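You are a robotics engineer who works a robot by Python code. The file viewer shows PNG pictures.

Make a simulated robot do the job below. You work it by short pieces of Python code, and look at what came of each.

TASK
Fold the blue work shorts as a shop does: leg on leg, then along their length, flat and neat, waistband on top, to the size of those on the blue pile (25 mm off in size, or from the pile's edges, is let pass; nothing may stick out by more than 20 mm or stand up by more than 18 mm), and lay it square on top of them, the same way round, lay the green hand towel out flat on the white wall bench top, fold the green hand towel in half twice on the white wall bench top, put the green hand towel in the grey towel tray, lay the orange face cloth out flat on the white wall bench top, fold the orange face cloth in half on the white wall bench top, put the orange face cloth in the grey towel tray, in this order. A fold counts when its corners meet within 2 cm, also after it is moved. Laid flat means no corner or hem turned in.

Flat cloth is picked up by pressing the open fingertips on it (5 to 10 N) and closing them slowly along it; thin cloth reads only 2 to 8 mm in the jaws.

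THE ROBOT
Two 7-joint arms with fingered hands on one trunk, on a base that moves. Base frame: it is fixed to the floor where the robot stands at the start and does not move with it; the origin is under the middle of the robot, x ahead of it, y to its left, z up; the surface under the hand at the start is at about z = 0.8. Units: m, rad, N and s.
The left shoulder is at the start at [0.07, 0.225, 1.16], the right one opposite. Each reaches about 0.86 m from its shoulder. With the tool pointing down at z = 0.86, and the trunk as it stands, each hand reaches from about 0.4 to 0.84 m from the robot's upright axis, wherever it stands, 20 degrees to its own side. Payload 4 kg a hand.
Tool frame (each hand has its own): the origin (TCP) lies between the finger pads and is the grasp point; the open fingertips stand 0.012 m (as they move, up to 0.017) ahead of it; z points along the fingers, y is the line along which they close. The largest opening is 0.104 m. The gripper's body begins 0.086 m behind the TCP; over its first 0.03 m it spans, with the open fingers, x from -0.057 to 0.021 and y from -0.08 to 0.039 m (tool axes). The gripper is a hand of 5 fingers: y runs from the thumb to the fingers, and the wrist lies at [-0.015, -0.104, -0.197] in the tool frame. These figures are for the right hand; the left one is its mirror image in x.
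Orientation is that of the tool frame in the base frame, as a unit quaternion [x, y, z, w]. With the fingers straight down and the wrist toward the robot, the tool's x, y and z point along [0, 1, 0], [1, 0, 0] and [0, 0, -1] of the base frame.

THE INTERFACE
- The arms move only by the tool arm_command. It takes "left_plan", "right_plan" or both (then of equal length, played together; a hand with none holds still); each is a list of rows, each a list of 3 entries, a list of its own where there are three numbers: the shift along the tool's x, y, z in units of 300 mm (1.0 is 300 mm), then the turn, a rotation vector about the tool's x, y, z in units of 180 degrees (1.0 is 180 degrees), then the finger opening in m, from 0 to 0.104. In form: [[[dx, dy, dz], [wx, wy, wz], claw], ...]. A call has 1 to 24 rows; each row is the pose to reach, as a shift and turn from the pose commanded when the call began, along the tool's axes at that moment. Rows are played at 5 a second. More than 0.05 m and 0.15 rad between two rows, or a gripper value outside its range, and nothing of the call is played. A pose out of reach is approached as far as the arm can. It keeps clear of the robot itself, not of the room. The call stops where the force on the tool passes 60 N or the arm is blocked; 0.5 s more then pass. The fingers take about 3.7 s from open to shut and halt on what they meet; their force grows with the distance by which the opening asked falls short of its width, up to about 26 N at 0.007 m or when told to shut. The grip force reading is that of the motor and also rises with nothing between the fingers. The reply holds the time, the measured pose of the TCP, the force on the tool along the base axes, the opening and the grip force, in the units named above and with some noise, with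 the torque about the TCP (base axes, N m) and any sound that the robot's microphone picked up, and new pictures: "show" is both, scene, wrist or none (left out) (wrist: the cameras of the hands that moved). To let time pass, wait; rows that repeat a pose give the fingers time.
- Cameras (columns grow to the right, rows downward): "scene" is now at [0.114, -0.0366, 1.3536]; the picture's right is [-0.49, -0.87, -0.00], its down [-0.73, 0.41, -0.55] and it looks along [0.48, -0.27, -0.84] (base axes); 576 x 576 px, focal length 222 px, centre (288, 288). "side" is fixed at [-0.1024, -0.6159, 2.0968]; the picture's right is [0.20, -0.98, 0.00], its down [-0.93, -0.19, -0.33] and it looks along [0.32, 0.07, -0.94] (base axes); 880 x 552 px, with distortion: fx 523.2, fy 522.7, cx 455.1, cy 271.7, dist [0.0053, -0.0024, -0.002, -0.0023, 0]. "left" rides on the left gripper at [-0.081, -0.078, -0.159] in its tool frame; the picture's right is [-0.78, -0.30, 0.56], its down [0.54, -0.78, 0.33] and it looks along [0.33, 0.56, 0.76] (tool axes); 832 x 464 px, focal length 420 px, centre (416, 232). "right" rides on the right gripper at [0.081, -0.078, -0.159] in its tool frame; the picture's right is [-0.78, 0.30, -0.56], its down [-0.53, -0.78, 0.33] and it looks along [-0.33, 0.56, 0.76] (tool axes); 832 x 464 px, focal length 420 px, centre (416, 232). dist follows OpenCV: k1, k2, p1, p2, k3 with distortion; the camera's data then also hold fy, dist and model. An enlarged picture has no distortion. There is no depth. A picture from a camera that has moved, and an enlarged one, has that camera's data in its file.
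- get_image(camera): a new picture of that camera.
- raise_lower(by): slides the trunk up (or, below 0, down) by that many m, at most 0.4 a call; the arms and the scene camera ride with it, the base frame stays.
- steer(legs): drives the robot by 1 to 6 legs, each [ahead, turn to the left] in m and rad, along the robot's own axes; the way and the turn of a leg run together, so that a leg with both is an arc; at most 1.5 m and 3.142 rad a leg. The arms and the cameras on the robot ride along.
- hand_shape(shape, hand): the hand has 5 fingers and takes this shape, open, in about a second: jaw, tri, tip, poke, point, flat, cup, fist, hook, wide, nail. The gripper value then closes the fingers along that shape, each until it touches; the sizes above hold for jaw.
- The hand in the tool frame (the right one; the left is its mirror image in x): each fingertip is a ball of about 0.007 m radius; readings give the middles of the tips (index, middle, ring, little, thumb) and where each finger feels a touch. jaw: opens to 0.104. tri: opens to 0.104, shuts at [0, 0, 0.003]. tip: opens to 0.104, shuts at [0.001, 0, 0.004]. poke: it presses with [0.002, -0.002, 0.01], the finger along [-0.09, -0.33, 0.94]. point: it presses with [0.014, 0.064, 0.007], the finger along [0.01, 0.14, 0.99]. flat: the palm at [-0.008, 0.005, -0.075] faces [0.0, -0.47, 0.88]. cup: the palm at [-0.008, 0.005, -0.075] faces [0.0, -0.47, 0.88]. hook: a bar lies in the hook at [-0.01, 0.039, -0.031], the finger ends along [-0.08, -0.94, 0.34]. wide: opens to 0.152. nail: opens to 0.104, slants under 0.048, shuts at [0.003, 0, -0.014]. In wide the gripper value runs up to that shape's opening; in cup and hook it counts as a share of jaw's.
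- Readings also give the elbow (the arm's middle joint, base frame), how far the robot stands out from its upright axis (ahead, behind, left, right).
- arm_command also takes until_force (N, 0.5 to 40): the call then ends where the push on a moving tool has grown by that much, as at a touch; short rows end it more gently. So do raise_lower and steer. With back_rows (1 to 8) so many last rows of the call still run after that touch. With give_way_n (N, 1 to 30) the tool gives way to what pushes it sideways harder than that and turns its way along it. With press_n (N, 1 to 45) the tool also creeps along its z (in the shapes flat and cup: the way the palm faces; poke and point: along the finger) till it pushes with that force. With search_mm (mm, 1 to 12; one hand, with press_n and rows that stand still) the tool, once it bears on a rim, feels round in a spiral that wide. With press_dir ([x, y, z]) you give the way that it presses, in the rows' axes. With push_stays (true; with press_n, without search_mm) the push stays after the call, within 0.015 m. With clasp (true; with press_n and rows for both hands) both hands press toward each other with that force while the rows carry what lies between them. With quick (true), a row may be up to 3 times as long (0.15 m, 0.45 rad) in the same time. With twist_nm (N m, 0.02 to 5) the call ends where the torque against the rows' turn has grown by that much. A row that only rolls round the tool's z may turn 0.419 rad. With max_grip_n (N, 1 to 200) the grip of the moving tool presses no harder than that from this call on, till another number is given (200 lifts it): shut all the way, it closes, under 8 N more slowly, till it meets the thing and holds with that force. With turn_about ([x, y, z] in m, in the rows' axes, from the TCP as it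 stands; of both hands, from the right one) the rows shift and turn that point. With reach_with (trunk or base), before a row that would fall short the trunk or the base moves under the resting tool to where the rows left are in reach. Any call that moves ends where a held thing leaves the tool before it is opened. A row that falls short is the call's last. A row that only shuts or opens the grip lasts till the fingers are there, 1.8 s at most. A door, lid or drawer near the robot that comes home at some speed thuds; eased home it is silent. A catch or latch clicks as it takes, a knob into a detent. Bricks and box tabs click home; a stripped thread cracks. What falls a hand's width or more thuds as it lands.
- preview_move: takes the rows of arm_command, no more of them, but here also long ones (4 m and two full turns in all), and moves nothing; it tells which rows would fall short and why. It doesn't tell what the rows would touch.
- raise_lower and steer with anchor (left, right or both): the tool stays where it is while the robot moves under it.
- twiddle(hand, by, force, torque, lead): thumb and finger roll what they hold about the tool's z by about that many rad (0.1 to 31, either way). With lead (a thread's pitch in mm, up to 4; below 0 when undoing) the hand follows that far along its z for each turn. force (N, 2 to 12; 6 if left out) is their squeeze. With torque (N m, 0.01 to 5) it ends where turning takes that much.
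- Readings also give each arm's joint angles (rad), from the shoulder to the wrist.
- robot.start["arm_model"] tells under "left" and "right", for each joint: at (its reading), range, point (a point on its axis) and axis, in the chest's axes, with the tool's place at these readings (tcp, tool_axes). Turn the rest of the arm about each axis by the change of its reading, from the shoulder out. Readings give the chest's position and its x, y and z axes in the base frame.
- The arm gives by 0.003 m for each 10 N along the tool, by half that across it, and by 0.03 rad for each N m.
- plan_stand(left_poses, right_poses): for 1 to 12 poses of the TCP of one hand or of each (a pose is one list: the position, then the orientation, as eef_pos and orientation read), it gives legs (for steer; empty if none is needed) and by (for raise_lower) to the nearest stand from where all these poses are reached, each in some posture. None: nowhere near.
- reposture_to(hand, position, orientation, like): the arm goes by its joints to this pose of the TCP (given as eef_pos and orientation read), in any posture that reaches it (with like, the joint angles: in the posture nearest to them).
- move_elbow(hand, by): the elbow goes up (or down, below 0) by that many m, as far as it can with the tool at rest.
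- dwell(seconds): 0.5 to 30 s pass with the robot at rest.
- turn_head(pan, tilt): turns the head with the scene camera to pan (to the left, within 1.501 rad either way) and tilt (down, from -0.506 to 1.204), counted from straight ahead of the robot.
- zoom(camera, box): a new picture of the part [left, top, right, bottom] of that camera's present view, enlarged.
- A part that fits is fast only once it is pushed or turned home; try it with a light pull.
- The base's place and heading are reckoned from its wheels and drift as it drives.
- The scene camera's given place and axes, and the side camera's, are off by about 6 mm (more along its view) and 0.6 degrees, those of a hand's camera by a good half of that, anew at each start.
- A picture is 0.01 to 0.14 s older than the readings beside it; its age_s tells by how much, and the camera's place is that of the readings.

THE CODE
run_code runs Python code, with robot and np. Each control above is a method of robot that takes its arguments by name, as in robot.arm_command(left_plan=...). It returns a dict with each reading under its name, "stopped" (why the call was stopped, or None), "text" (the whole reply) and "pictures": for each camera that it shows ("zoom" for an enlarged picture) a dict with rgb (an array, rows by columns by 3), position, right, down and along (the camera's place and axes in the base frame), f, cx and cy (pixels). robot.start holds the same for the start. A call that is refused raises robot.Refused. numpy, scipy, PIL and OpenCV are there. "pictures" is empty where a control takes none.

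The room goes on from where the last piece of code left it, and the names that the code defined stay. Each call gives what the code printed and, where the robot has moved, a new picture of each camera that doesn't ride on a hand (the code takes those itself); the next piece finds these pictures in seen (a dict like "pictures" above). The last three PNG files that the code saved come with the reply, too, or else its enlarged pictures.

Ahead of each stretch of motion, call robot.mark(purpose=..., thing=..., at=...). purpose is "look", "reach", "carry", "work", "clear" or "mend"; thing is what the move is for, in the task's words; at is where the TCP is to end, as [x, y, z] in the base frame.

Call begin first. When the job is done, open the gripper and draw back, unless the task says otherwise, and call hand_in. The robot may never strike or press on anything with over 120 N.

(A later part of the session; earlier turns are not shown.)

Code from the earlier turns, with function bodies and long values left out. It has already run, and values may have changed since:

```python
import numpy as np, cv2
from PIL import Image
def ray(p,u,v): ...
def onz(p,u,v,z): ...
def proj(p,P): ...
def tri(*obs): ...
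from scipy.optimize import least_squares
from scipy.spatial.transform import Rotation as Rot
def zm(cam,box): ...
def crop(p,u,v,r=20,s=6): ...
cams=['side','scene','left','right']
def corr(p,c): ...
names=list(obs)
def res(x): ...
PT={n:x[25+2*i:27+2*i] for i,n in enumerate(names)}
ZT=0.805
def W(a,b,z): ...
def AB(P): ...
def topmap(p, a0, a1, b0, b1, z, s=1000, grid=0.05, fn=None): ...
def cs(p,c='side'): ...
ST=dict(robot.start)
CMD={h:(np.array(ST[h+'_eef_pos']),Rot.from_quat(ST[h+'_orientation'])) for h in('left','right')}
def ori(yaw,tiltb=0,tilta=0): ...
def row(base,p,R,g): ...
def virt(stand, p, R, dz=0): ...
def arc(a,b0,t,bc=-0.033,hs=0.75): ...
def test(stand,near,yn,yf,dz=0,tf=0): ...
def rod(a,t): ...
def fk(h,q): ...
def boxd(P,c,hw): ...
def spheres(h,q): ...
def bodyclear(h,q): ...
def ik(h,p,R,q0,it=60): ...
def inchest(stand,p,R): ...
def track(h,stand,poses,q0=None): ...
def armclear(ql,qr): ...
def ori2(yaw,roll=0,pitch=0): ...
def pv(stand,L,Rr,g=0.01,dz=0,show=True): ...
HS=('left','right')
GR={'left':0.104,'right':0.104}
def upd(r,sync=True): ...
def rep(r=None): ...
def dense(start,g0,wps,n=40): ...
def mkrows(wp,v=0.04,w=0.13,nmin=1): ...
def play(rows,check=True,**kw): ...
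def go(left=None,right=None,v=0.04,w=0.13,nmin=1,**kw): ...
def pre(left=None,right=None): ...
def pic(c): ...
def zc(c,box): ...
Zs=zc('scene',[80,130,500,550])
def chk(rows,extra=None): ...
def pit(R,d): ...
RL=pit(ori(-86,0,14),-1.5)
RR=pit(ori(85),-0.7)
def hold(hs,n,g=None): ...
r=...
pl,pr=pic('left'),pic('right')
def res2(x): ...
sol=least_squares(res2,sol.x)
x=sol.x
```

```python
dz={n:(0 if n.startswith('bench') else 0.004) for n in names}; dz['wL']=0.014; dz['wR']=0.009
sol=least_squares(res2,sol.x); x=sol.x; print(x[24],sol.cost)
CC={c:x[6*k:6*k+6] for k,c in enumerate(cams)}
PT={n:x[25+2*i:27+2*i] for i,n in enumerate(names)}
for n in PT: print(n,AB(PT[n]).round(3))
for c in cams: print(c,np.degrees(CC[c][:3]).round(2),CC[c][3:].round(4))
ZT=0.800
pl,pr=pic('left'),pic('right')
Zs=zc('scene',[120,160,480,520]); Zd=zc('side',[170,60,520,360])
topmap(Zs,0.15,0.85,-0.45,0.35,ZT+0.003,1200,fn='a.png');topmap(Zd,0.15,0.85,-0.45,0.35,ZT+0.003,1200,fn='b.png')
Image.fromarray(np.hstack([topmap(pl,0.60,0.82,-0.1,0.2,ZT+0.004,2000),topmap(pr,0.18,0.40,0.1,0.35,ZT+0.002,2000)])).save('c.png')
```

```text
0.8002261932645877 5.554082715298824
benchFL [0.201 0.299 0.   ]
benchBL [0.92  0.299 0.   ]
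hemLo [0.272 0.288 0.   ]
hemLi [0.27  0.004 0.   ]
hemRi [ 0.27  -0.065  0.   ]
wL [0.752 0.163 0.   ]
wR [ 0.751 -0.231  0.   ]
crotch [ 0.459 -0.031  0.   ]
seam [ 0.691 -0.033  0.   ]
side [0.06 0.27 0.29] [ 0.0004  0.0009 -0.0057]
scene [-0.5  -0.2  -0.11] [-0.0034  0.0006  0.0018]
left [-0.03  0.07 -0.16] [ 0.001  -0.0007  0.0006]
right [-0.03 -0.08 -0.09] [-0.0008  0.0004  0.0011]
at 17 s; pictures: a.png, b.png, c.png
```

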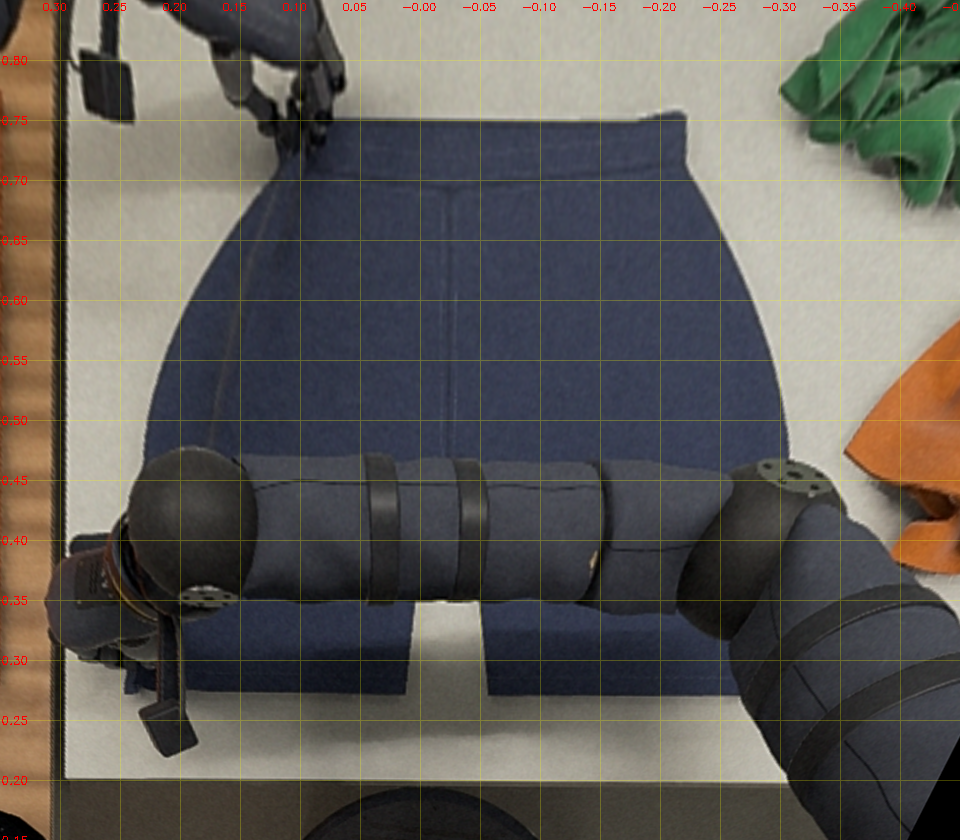

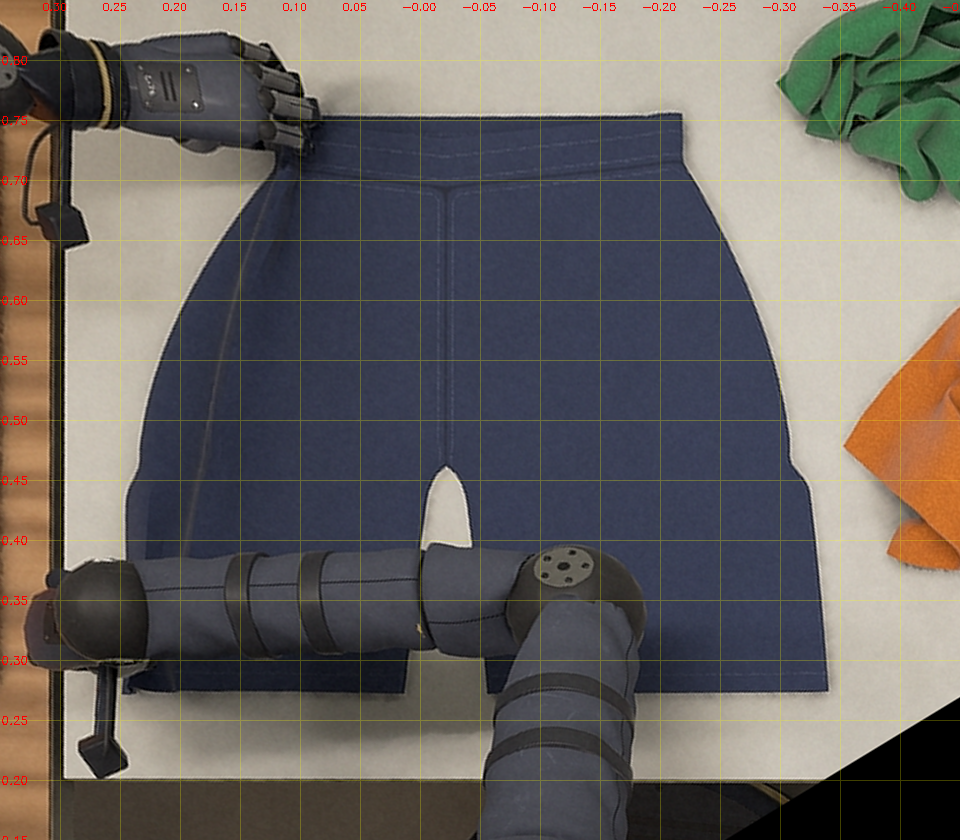

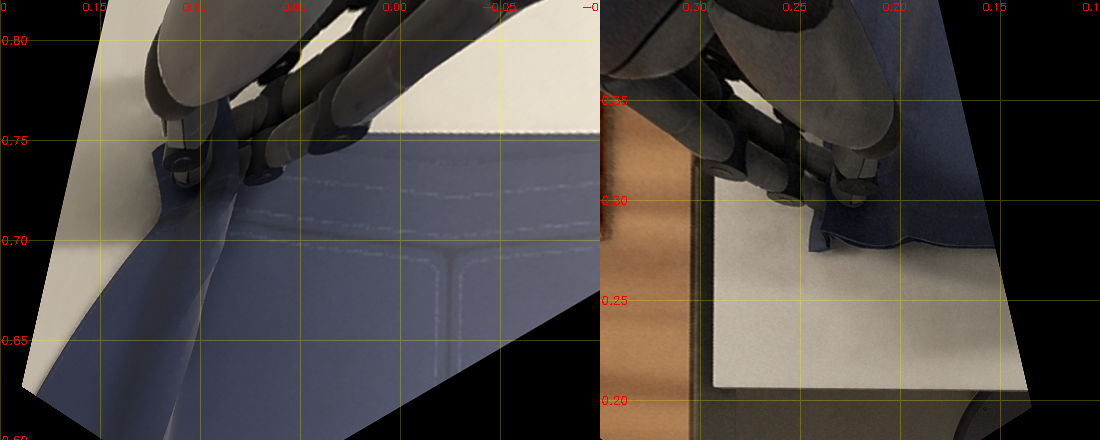

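```python
BC=-0.022
def fold1(h,t):
    u=t/np.pi
    if h=='left':
        r0,r1,a0,a1,H=0.1247,0.110,0.729,0.727,0.098; R=pit(ori(-86+14*u,0,14+11*u),-1.5)
    else:
        r0,r1,a0,a1,H=0.2442,0.243,0.302,0.303,0.205; R=pit(ori(85+18*u),-0.7)
    r=r0+(r1-r0)*u
    return (W(a0+(a1-a0)*u,BC+r*np.cos(t),0.814+0.016*u+H*np.sin(t)),R,0.0)
ts=np.linspace(0,np.pi,25)[1:]
print(chk({h:[fold1(h,t) for t in ts] for h in HS}))
robot.mark(purpose='work',thing='blue work shorts',at=fold1('right',np.pi)[0].tolist())
r=play({h:[fold1(h,t) for t in ts[:14]] for h in HS}); rep(r)
pl,pr=pic('left'),pic('right')
Image.fromarray(pl['rgb']).save('a.png');Image.fromarray(pr['rgb']).save('b.png')
Image.fromarray(zc('side',[170,60,520,360])['rgb']).save('c.png')
```

```text
every row is in reach
left [ 0.7272 -0.0538  0.9122] F [0.5 1.5 0.6] open 0.0072 gf 26.4 q [ 1.32  0.29 -1.29  0.97  1.5  -0.83 -0.82]
right [ 0.3047 -0.0851  1.0189] F [-1.1  1.  -1.3] open 0.0057 gf 25.7 q [ 1.34  0.77 -1.1   2.32  1.82 -1.28 -0.25]
t 20.7 stopped None base [0.0009, 0.0034, -0.464] chest z 1.1606
at 21 s; pictures: scene, side, a.png, b.png, c.png
```

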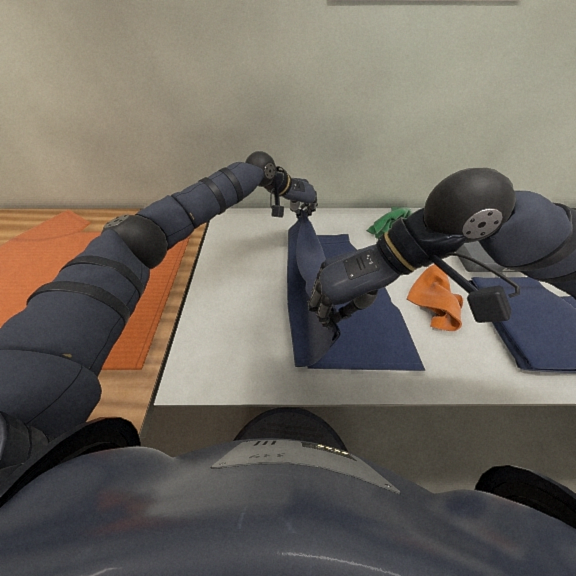

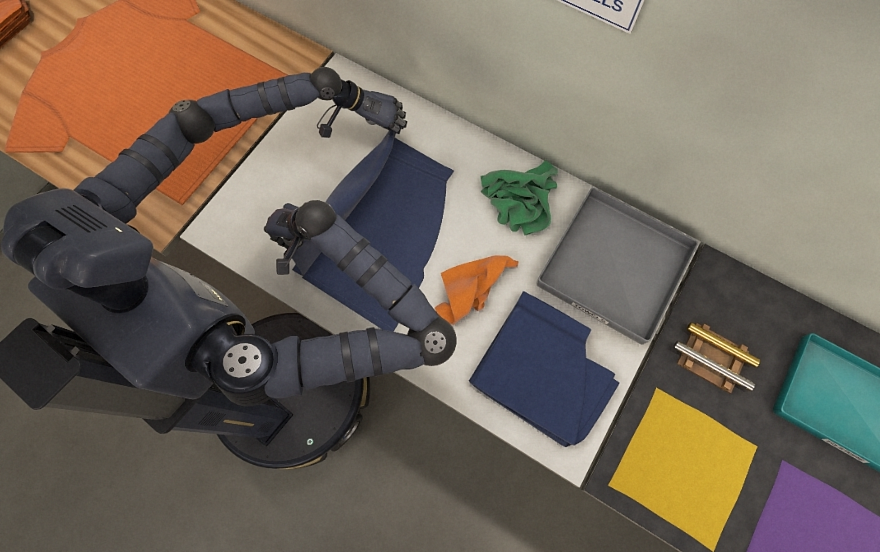

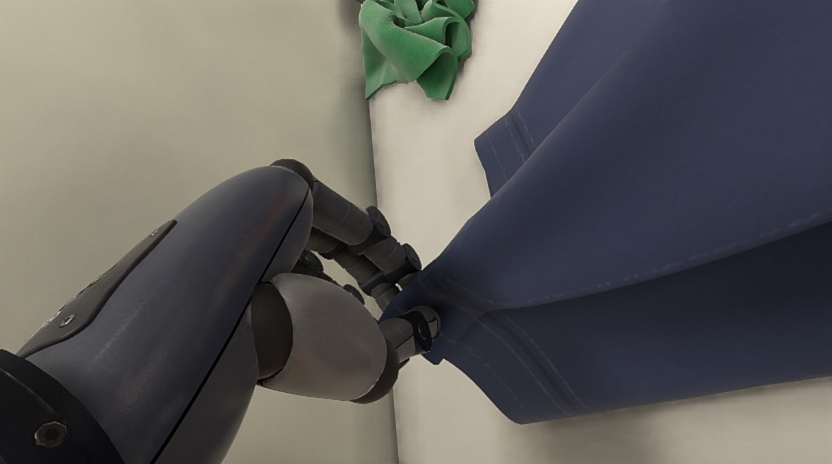

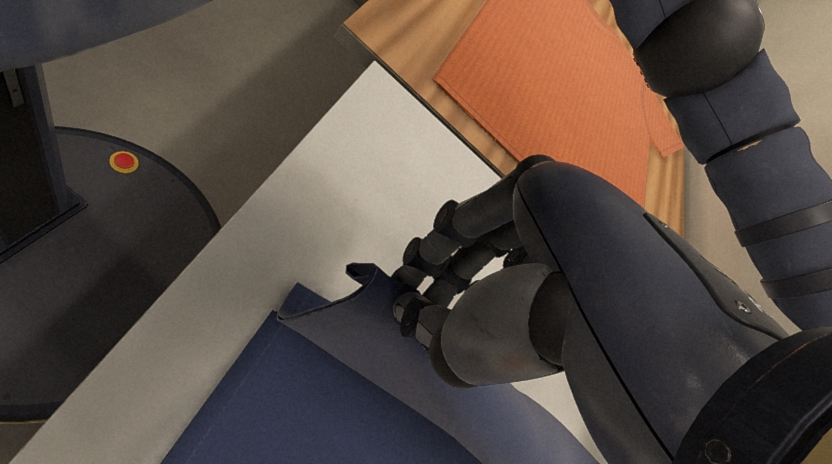

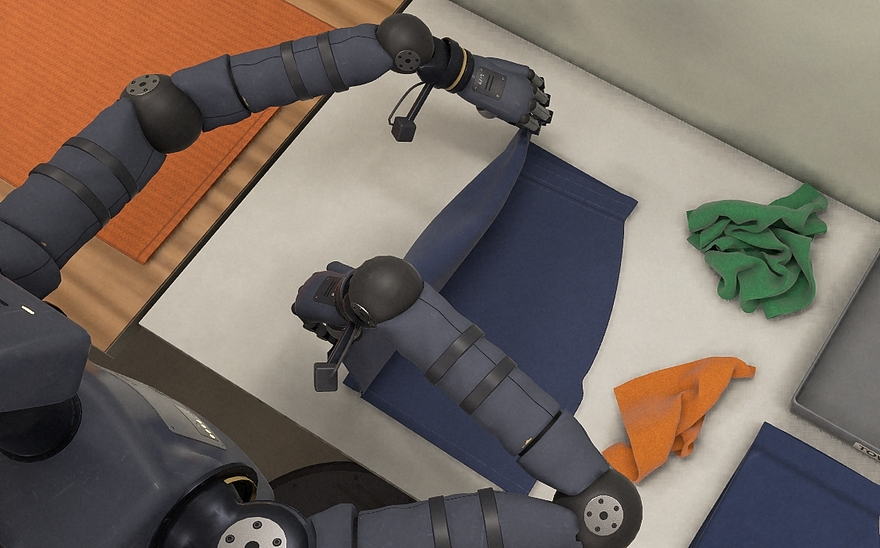

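```python
r=play({h:[fold1(h,t) for t in ts[14:]] for h in HS}); rep(r)
pl,pr=pic('left'),pic('right')
Image.fromarray(np.vstack([pl['rgb'],pr['rgb']])).save('a.png')
Zs=zc('scene',[200,170,480,450]); Zd=zc('side',[230,90,500,350])
Image.fromarray(np.hstack([topmap(Zs,0.2,0.82,-0.42,0.08,ZT+0.006,1200),topmap(Zd,0.2,0.82,-0.42,0.08,ZT+0.006,1200)])).save('b.png')
```

```text
left [ 0.7252 -0.1346  0.8247] F [-0.9  0.7  2. ] open 0.0068 gf 26.0 q [ 1.22  0.07 -1.4   0.78  1.29 -0.53 -0.64]
right [ 0.3033 -0.2671  0.8296] F [ 0.2 -0.   1.2] open 0.0057 gf 26.0 q [ 0.82  1.27 -1.17  2.1   1.85 -1.15 -1.28]
t 23.9 stopped None base [0.0009, 0.0034, -0.464] chest z 1.1604
at 24 s; pictures: scene, side, a.png, b.png
```

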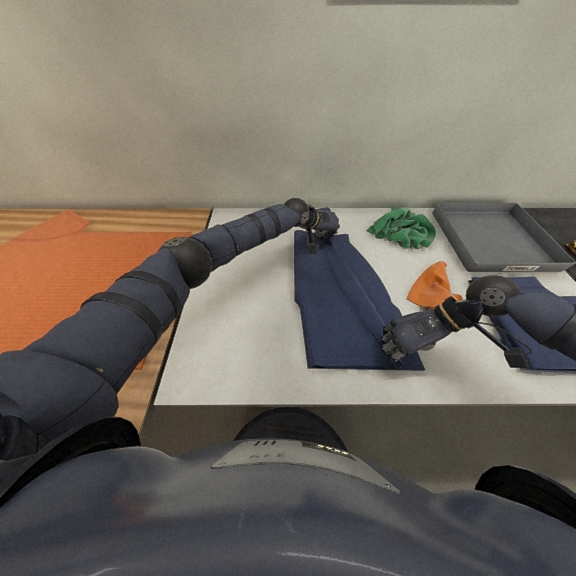

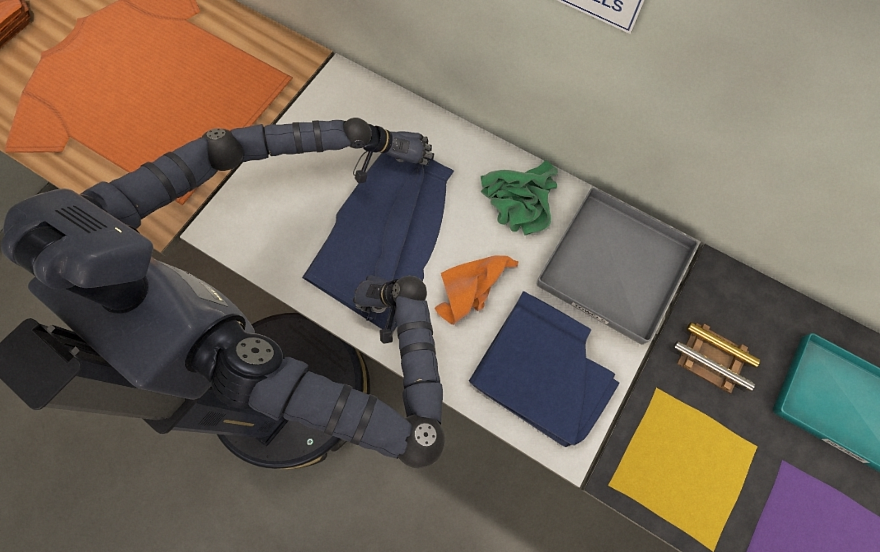

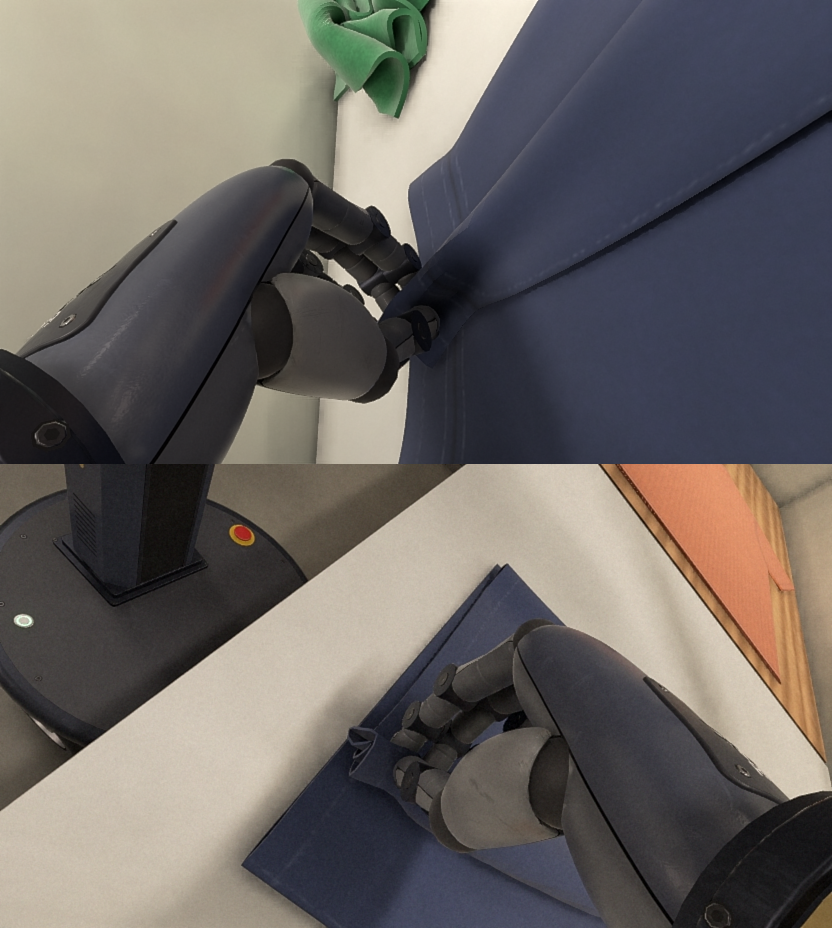

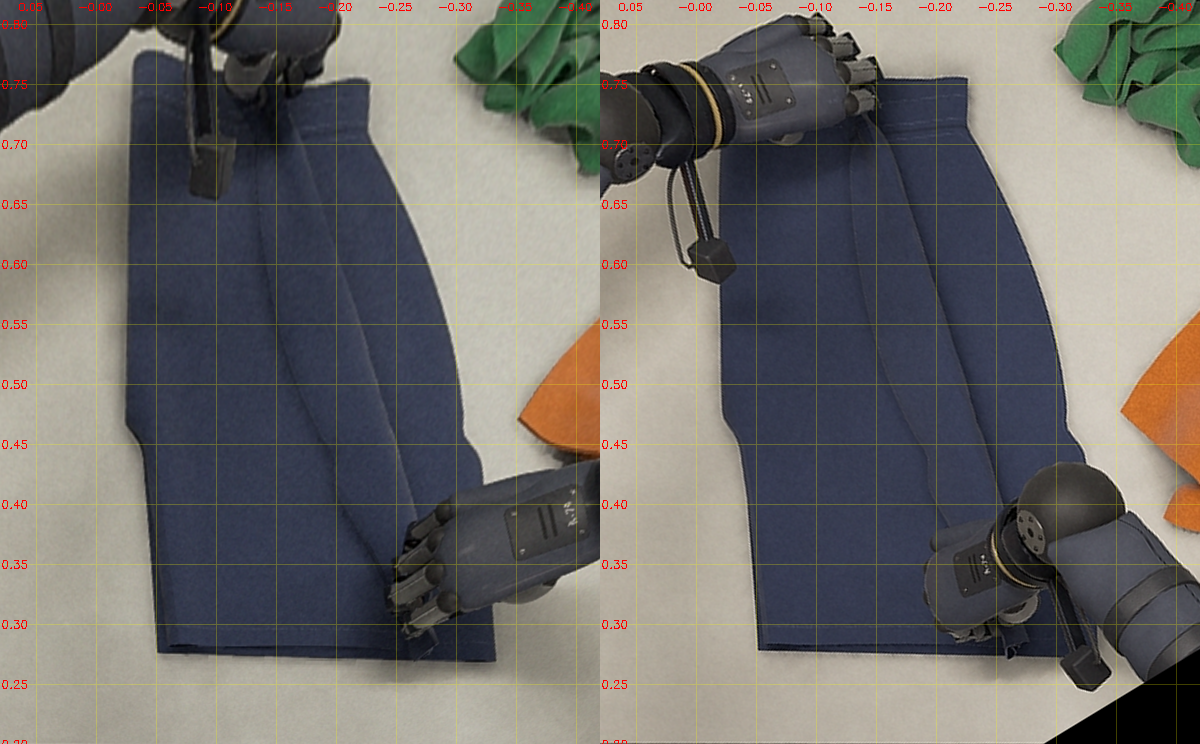

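```python
def sync():
    for h in HS: CMD[h]=(np.array(ST[h+'_eef_pos']),Rot.from_quat(ST[h+'_orientation']))
sync(); GR['left']=GR['right']=0.006
d=W(0.25,-0.97,0)
Lw=[(CMD['left'][0]+0.05*d+[0,0,0.001],pit(ori(-74,0,25),-2.5),0.06)]
Rw=[(CMD['right'][0]+0.05*d-[0,0,0.005],CMD['right'][1],0.06)]
robot.mark(purpose='work',thing='blue work shorts',at=Rw[0][0].tolist())
r=go(Lw,Rw,nmin=10); rep(r)
def look(box_s=[200,170,480,450],box_d=[230,90,500,350],reg=(0.2,0.82,-0.42,0.08),z=0.006,s=1200,wr=True):
    global pl,pr,Zs,Zd
    if wr:
        pl,pr=pic('left'),pic('right')
        Image.fromarray(np.vstack([pl['rgb'],pr['rgb']])).save('a.png')
    Zs=zc('scene',box_s); Zd=zc('side',box_d)
    Image.fromarray(np.hstack([topmap(Zs,*reg,ZT+z,s),topmap(Zd,*reg,ZT+z,s)])).save('b.png')
look()
```

```text
left [ 0.738  -0.1819  0.8257] F [-1.9  2.7  2.7] open 0.0619 gf 0.1 q [ 1.24 -0.24 -1.21  0.26  1.53 -0.55 -1.14]
right [ 0.3169 -0.315   0.8248] F [-0.9  0.7  0.3] open 0.0589 gf 0.1 q [ 0.8   1.31 -1.14  1.97  1.94 -1.21 -1.45]
t 26.5 stopped None base [0.0009, 0.0034, -0.464] chest z 1.1604
at 27 s; pictures: scene, side, a.png, b.png
```

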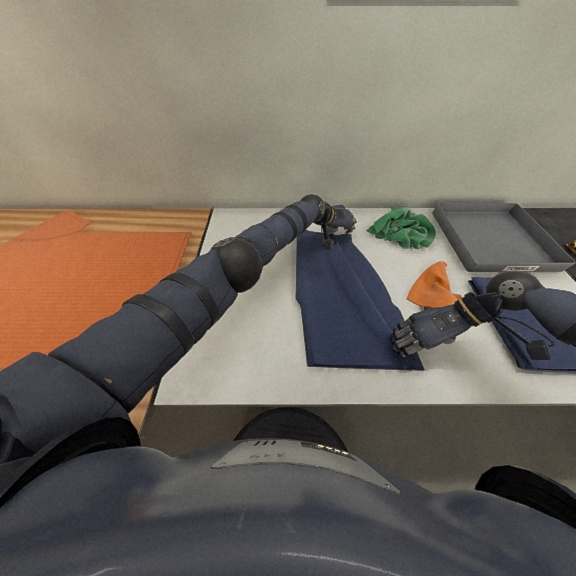

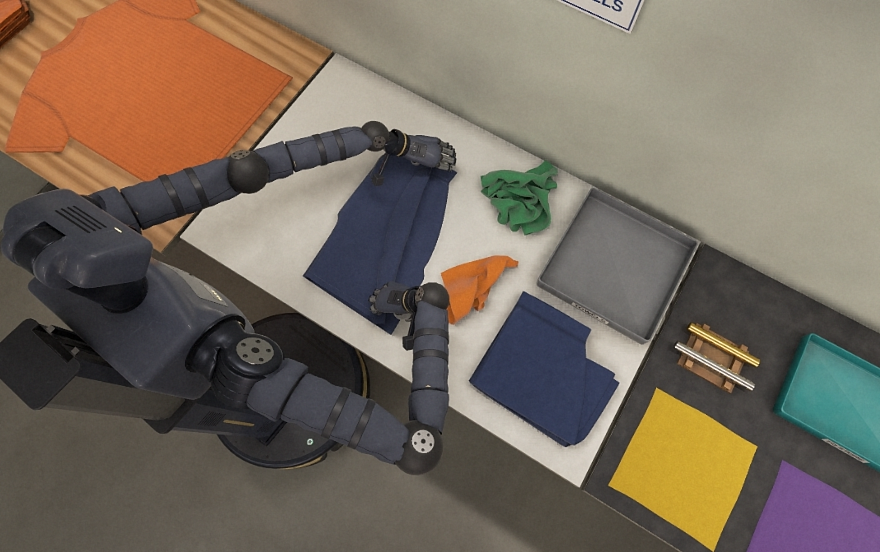

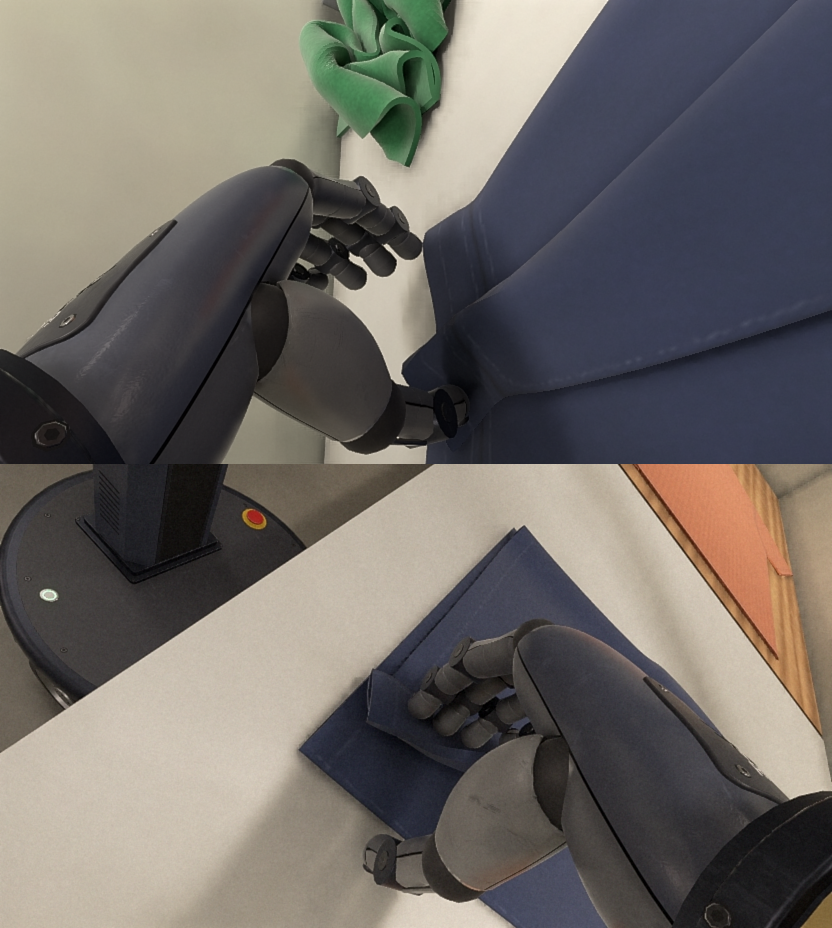

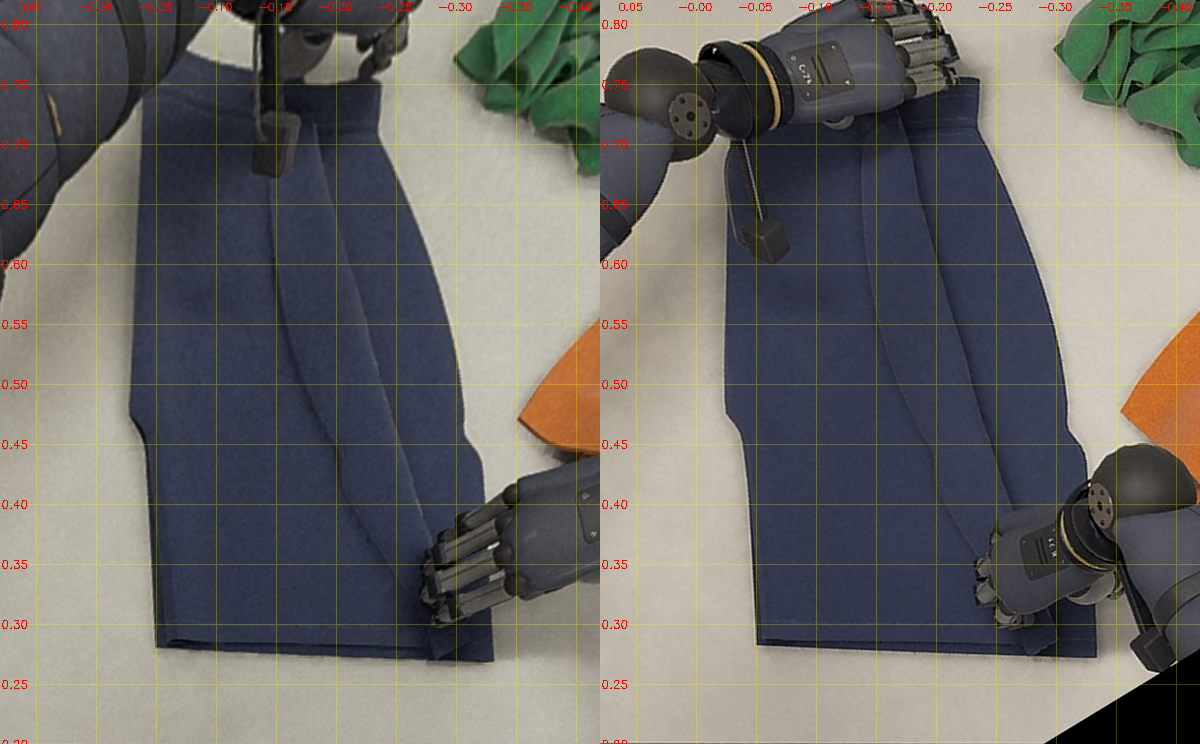

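```python
def tips(h): 
    p,R=np.array(ST[h+'_eef_pos']),Rot.from_quat(ST[h+'_orientation']); return p+R.apply(np.array(ST[h+'_fingertips']))
for h in HS: print(h,np.array([AB(t) for t in tips(h)]).round(4))
sync()
th=np.array(ST['left_fingertips'][4]); T0=tips('left')[4]
R1=pit(ori(-72,0,25),-10);R2=pit(ori(-70,0,25),-18)
Lw=[(T0+W(0,-0.012,0.005)-R1.apply(th),R1,0.06),(T0+W(0,-0.05,0.004)-R2.apply(th),R2,0.06)]
p,R=CMD['right']
Rw=[(p+W(0.002,-0.015,-0.001),R,0.06),(p+W(0.005,-0.05,-0.003),R,0.06)]
robot.mark(purpose='work',thing='blue work shorts',at=Rw[-1][0].tolist())
r=go(Lw,Rw,nmin=7); rep(r); look()
```

```text
left [[ 0.743  -0.2192  0.8257]
 [ 0.7568 -0.2144  0.8321]
 [ 0.7706 -0.2098  0.842 ]
 [ 0.7791 -0.208   0.8596]
 [ 0.7298 -0.1424  0.8163]]
right [[ 0.303  -0.2809  0.8212]
 [ 0.3198 -0.2762  0.8203]
 [ 0.3348 -0.2735  0.825 ]
 [ 0.3496 -0.2675  0.8375]
 [ 0.3262 -0.3509  0.8219]]
left [ 0.7357 -0.2282  0.8398] F [-0.3  0.9  1.2] open 0.0581 gf 0.1 q [ 1.2  -0.31 -0.92  0.12  1.95 -0.45 -1.79]
right [ 0.3213 -0.365   0.8218] F [-0.6  1.4  1.1] open 0.0589 gf 0.1 q [ 0.78  1.36 -1.13  1.85  2.   -1.27 -1.61]
t 29.3 stopped None base [0.0009, 0.0034, -0.464] chest z 1.1614
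at 29 s; pictures: scene, side, a.png, b.png
```

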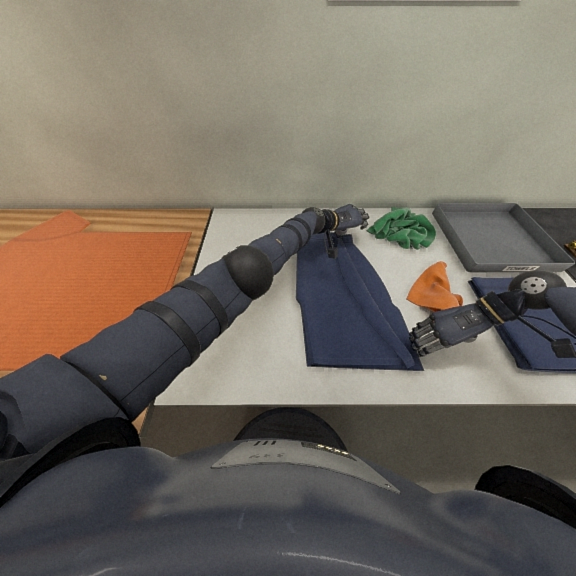

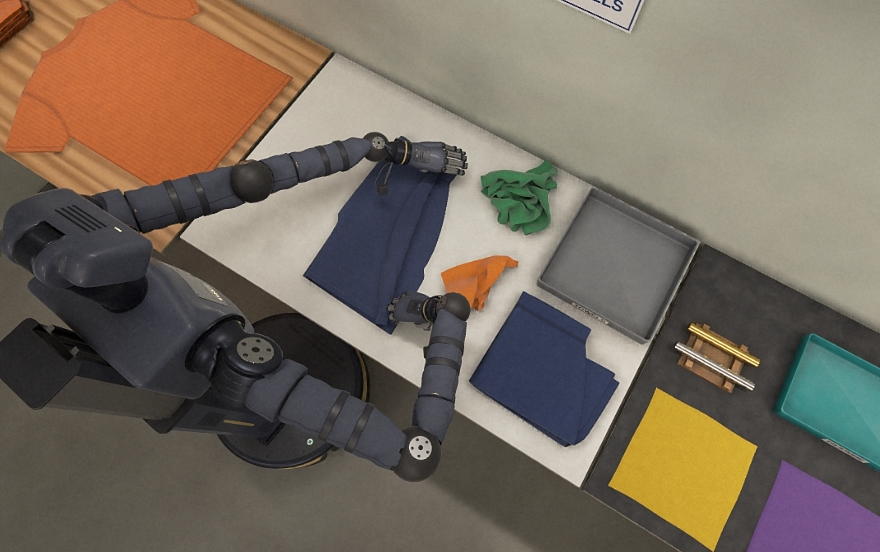

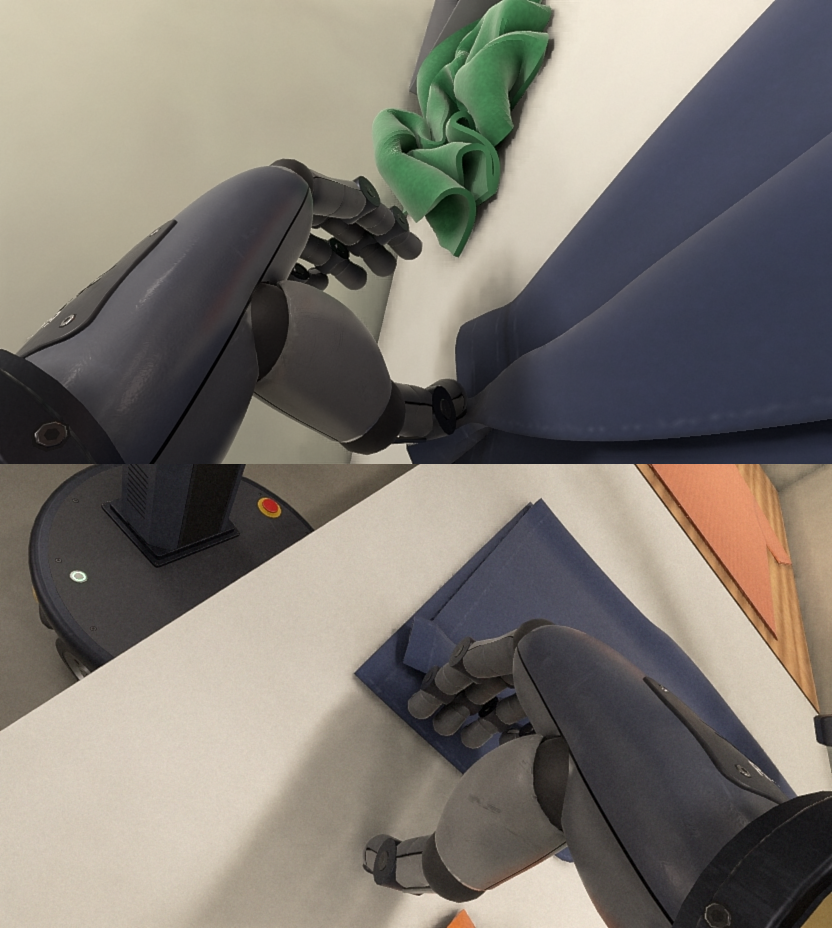

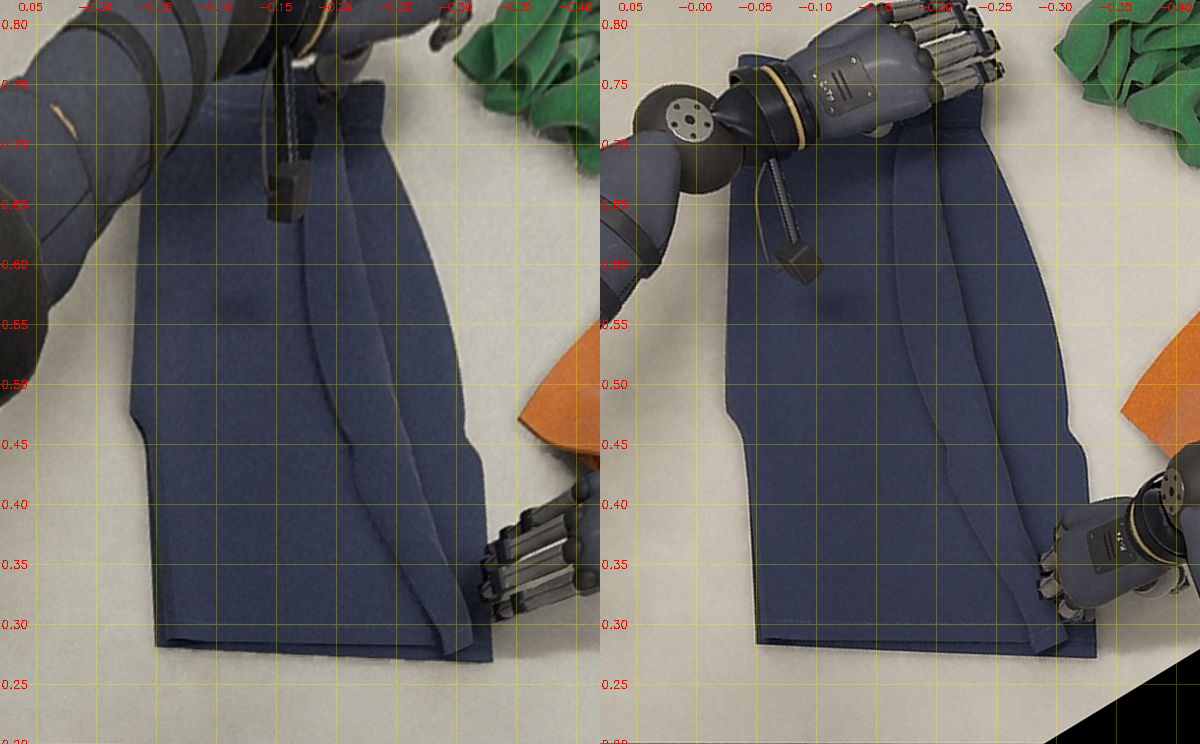

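```python
a1=zc('scene',[320,230,430,380]); a2=zc('right',[330,20,832,300]); a3=zc('left',[380,200,832,464])
Image.fromarray(a1['rgb']).save('a.png');Image.fromarray(a2['rgb']).save('b.png');Image.fromarray(a3['rgb']).save('c.png')
for h in HS: print(h,np.array([AB(t) for t in tips(h)]).round(4))
```

```text
left [[ 0.7385 -0.2644  0.8497]
 [ 0.752  -0.2585  0.856 ]
 [ 0.7651 -0.252   0.8658]
 [ 0.7722 -0.2461  0.8831]
 [ 0.7312 -0.1942  0.822 ]]
right [[ 0.3075 -0.3309  0.8182]
 [ 0.3243 -0.3262  0.8172]
 [ 0.3393 -0.3235  0.8219]
 [ 0.3541 -0.3175  0.8345]
 [ 0.3306 -0.4015  0.8185]]
at 29 s; pictures: a.png, b.png, c.png
```

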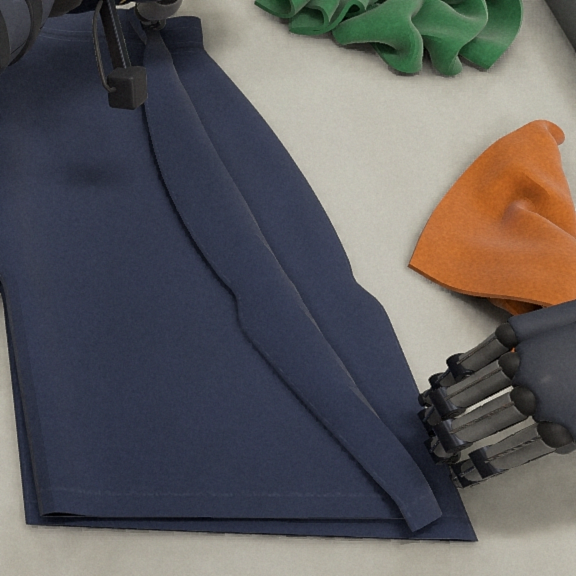

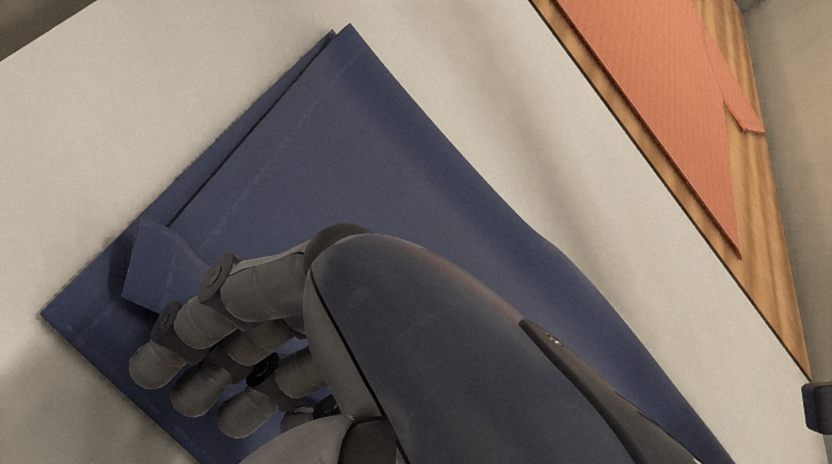

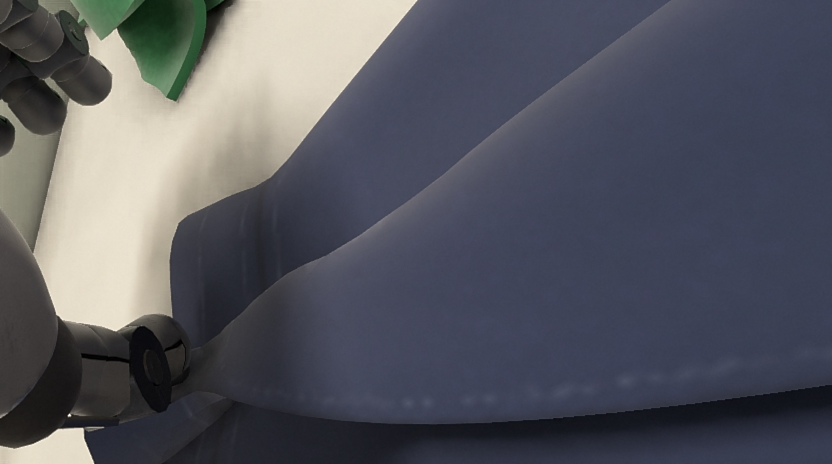

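```python
sync()
fi=np.array([-0.002,0.0372,0.004])
Rr=pit(ori(100),22)
def at(P,R,off,g): return (P-R.apply(off),R,g)
robot.mark(purpose='mend',thing='blue work shorts',at=W(0.55,-0.33,0.83).tolist())
r=go(None,[at(W(0.36,-0.30,0.855),pit(ori(102),8),fi,0.06),at(W(0.49,-0.165,0.85),Rr,fi,0.06),at(W(0.515,-0.148,0.8165),Rr,fi,0.06)],v=0.035)
print(np.array([AB(t) for t in tips('right')]).round(4),ST['right_force'])
T0=tips('left')[4]; R2=pit(ori(-68,0,25),-24);R3=pit(ori(-66,0,25),-32)
Lw=[at(T0+W(-0.002,-0.012,-0.003),R2,th,0.06),at(T0+W(-0.006,-0.036,-0.003),R3,th,0.06)]
Rw=[at(W(0.525,-0.23,0.8165),Rr,fi,0.06),at(W(0.535,-0.315,0.8165),Rr,fi,0.06)]
r=go(Lw,Rw,v=0.016); rep(r); look()
```

```text
[[ 0.5067 -0.1495  0.8168]
 [ 0.5238 -0.146   0.8157]
 [ 0.5385 -0.142   0.8204]
 [ 0.5526 -0.1322  0.8311]
 [ 0.5257 -0.2156  0.8451]] [-2.3, 1.2, -0.7]
NOT PLAYED 0 11 left hand would fall short: row 5, 6, 7, 8, 9, 10, 11 (row 5: the arm is stretched; short by 0.004 m and 0.017 rad; the last pose is in reach with the trunk moved by -0.05 m; with reach_with the robot looks for a place from which the rows are in reach)
Traceback (most recent call last):
  File "code24", line 12, in <module>
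    r=go(Lw,Rw,v=0.016); rep(r); look()
  File "code11", line 49, in go
    return play(mkrows(wp,v,w,nmin),**kw)
  File "code11", line 38, in play
    print('NOT PLAYED',i,j,'\n'.join(l[:400] for l in t.split('\n') if 'fingertips' not in l)); raise RuntimeError('short')
                                                                                                ^^^^^^^^^^^^^^^^^^^^^^^^^^^
RuntimeError: short
at 32 s; pictures: scene, side
```

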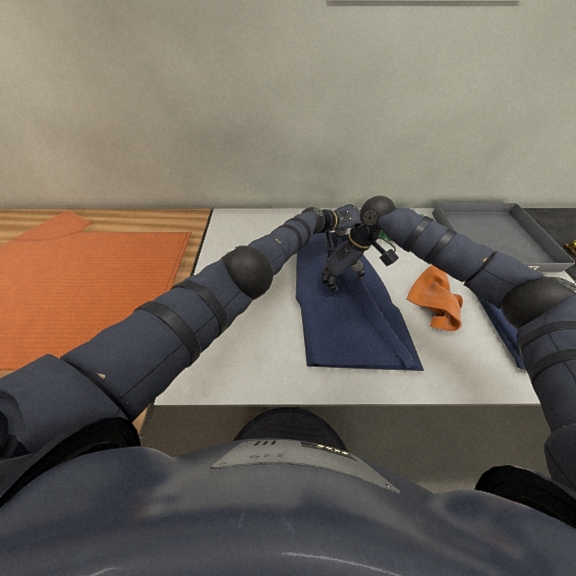

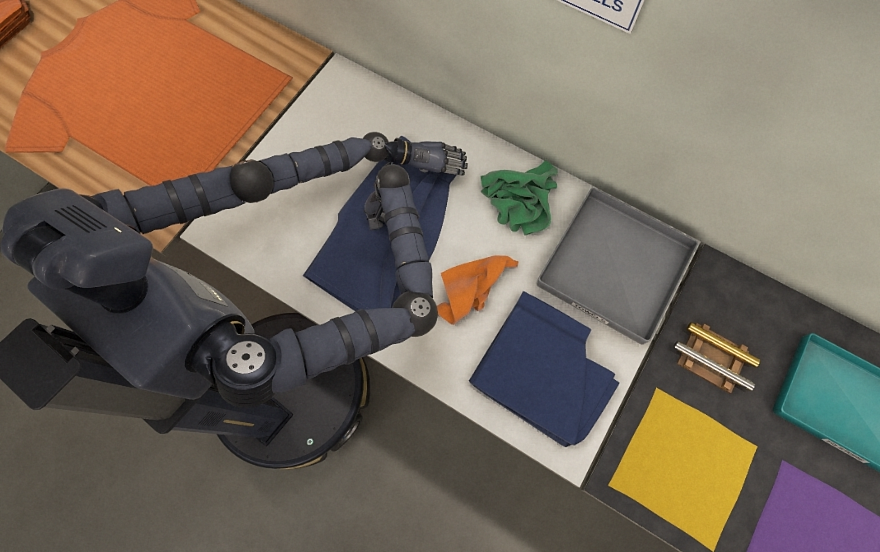

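```python
p,R=CMD['left']
Lw=[(p+W(-0.005,0.0,0.04),R,0.06),(W(0.68,-0.12,0.95),pit(ori(-55,0,15),-10),0.06)]
r=go(Lw,Rw,v=0.016); rep(r); look()
```

```text
left [ 0.6804 -0.1195  0.9499] F [ 1.5  0.  -0.1] open 0.0581 gf 0.0 q [ 1.38  0.34 -1.46  1.35  0.96 -0.65  0.27]
right [ 0.5392 -0.3465  0.834 ] F [-2.   1.3 -0.2] open 0.0589 gf 0.1 q [ 1.18  0.73 -1.22  1.26  1.53 -1.5  -1.39]
t 35.2 stopped None base [0.0009, 0.0034, -0.464] chest z 1.1613
at 35 s; pictures: scene, side, a.png, b.png
```

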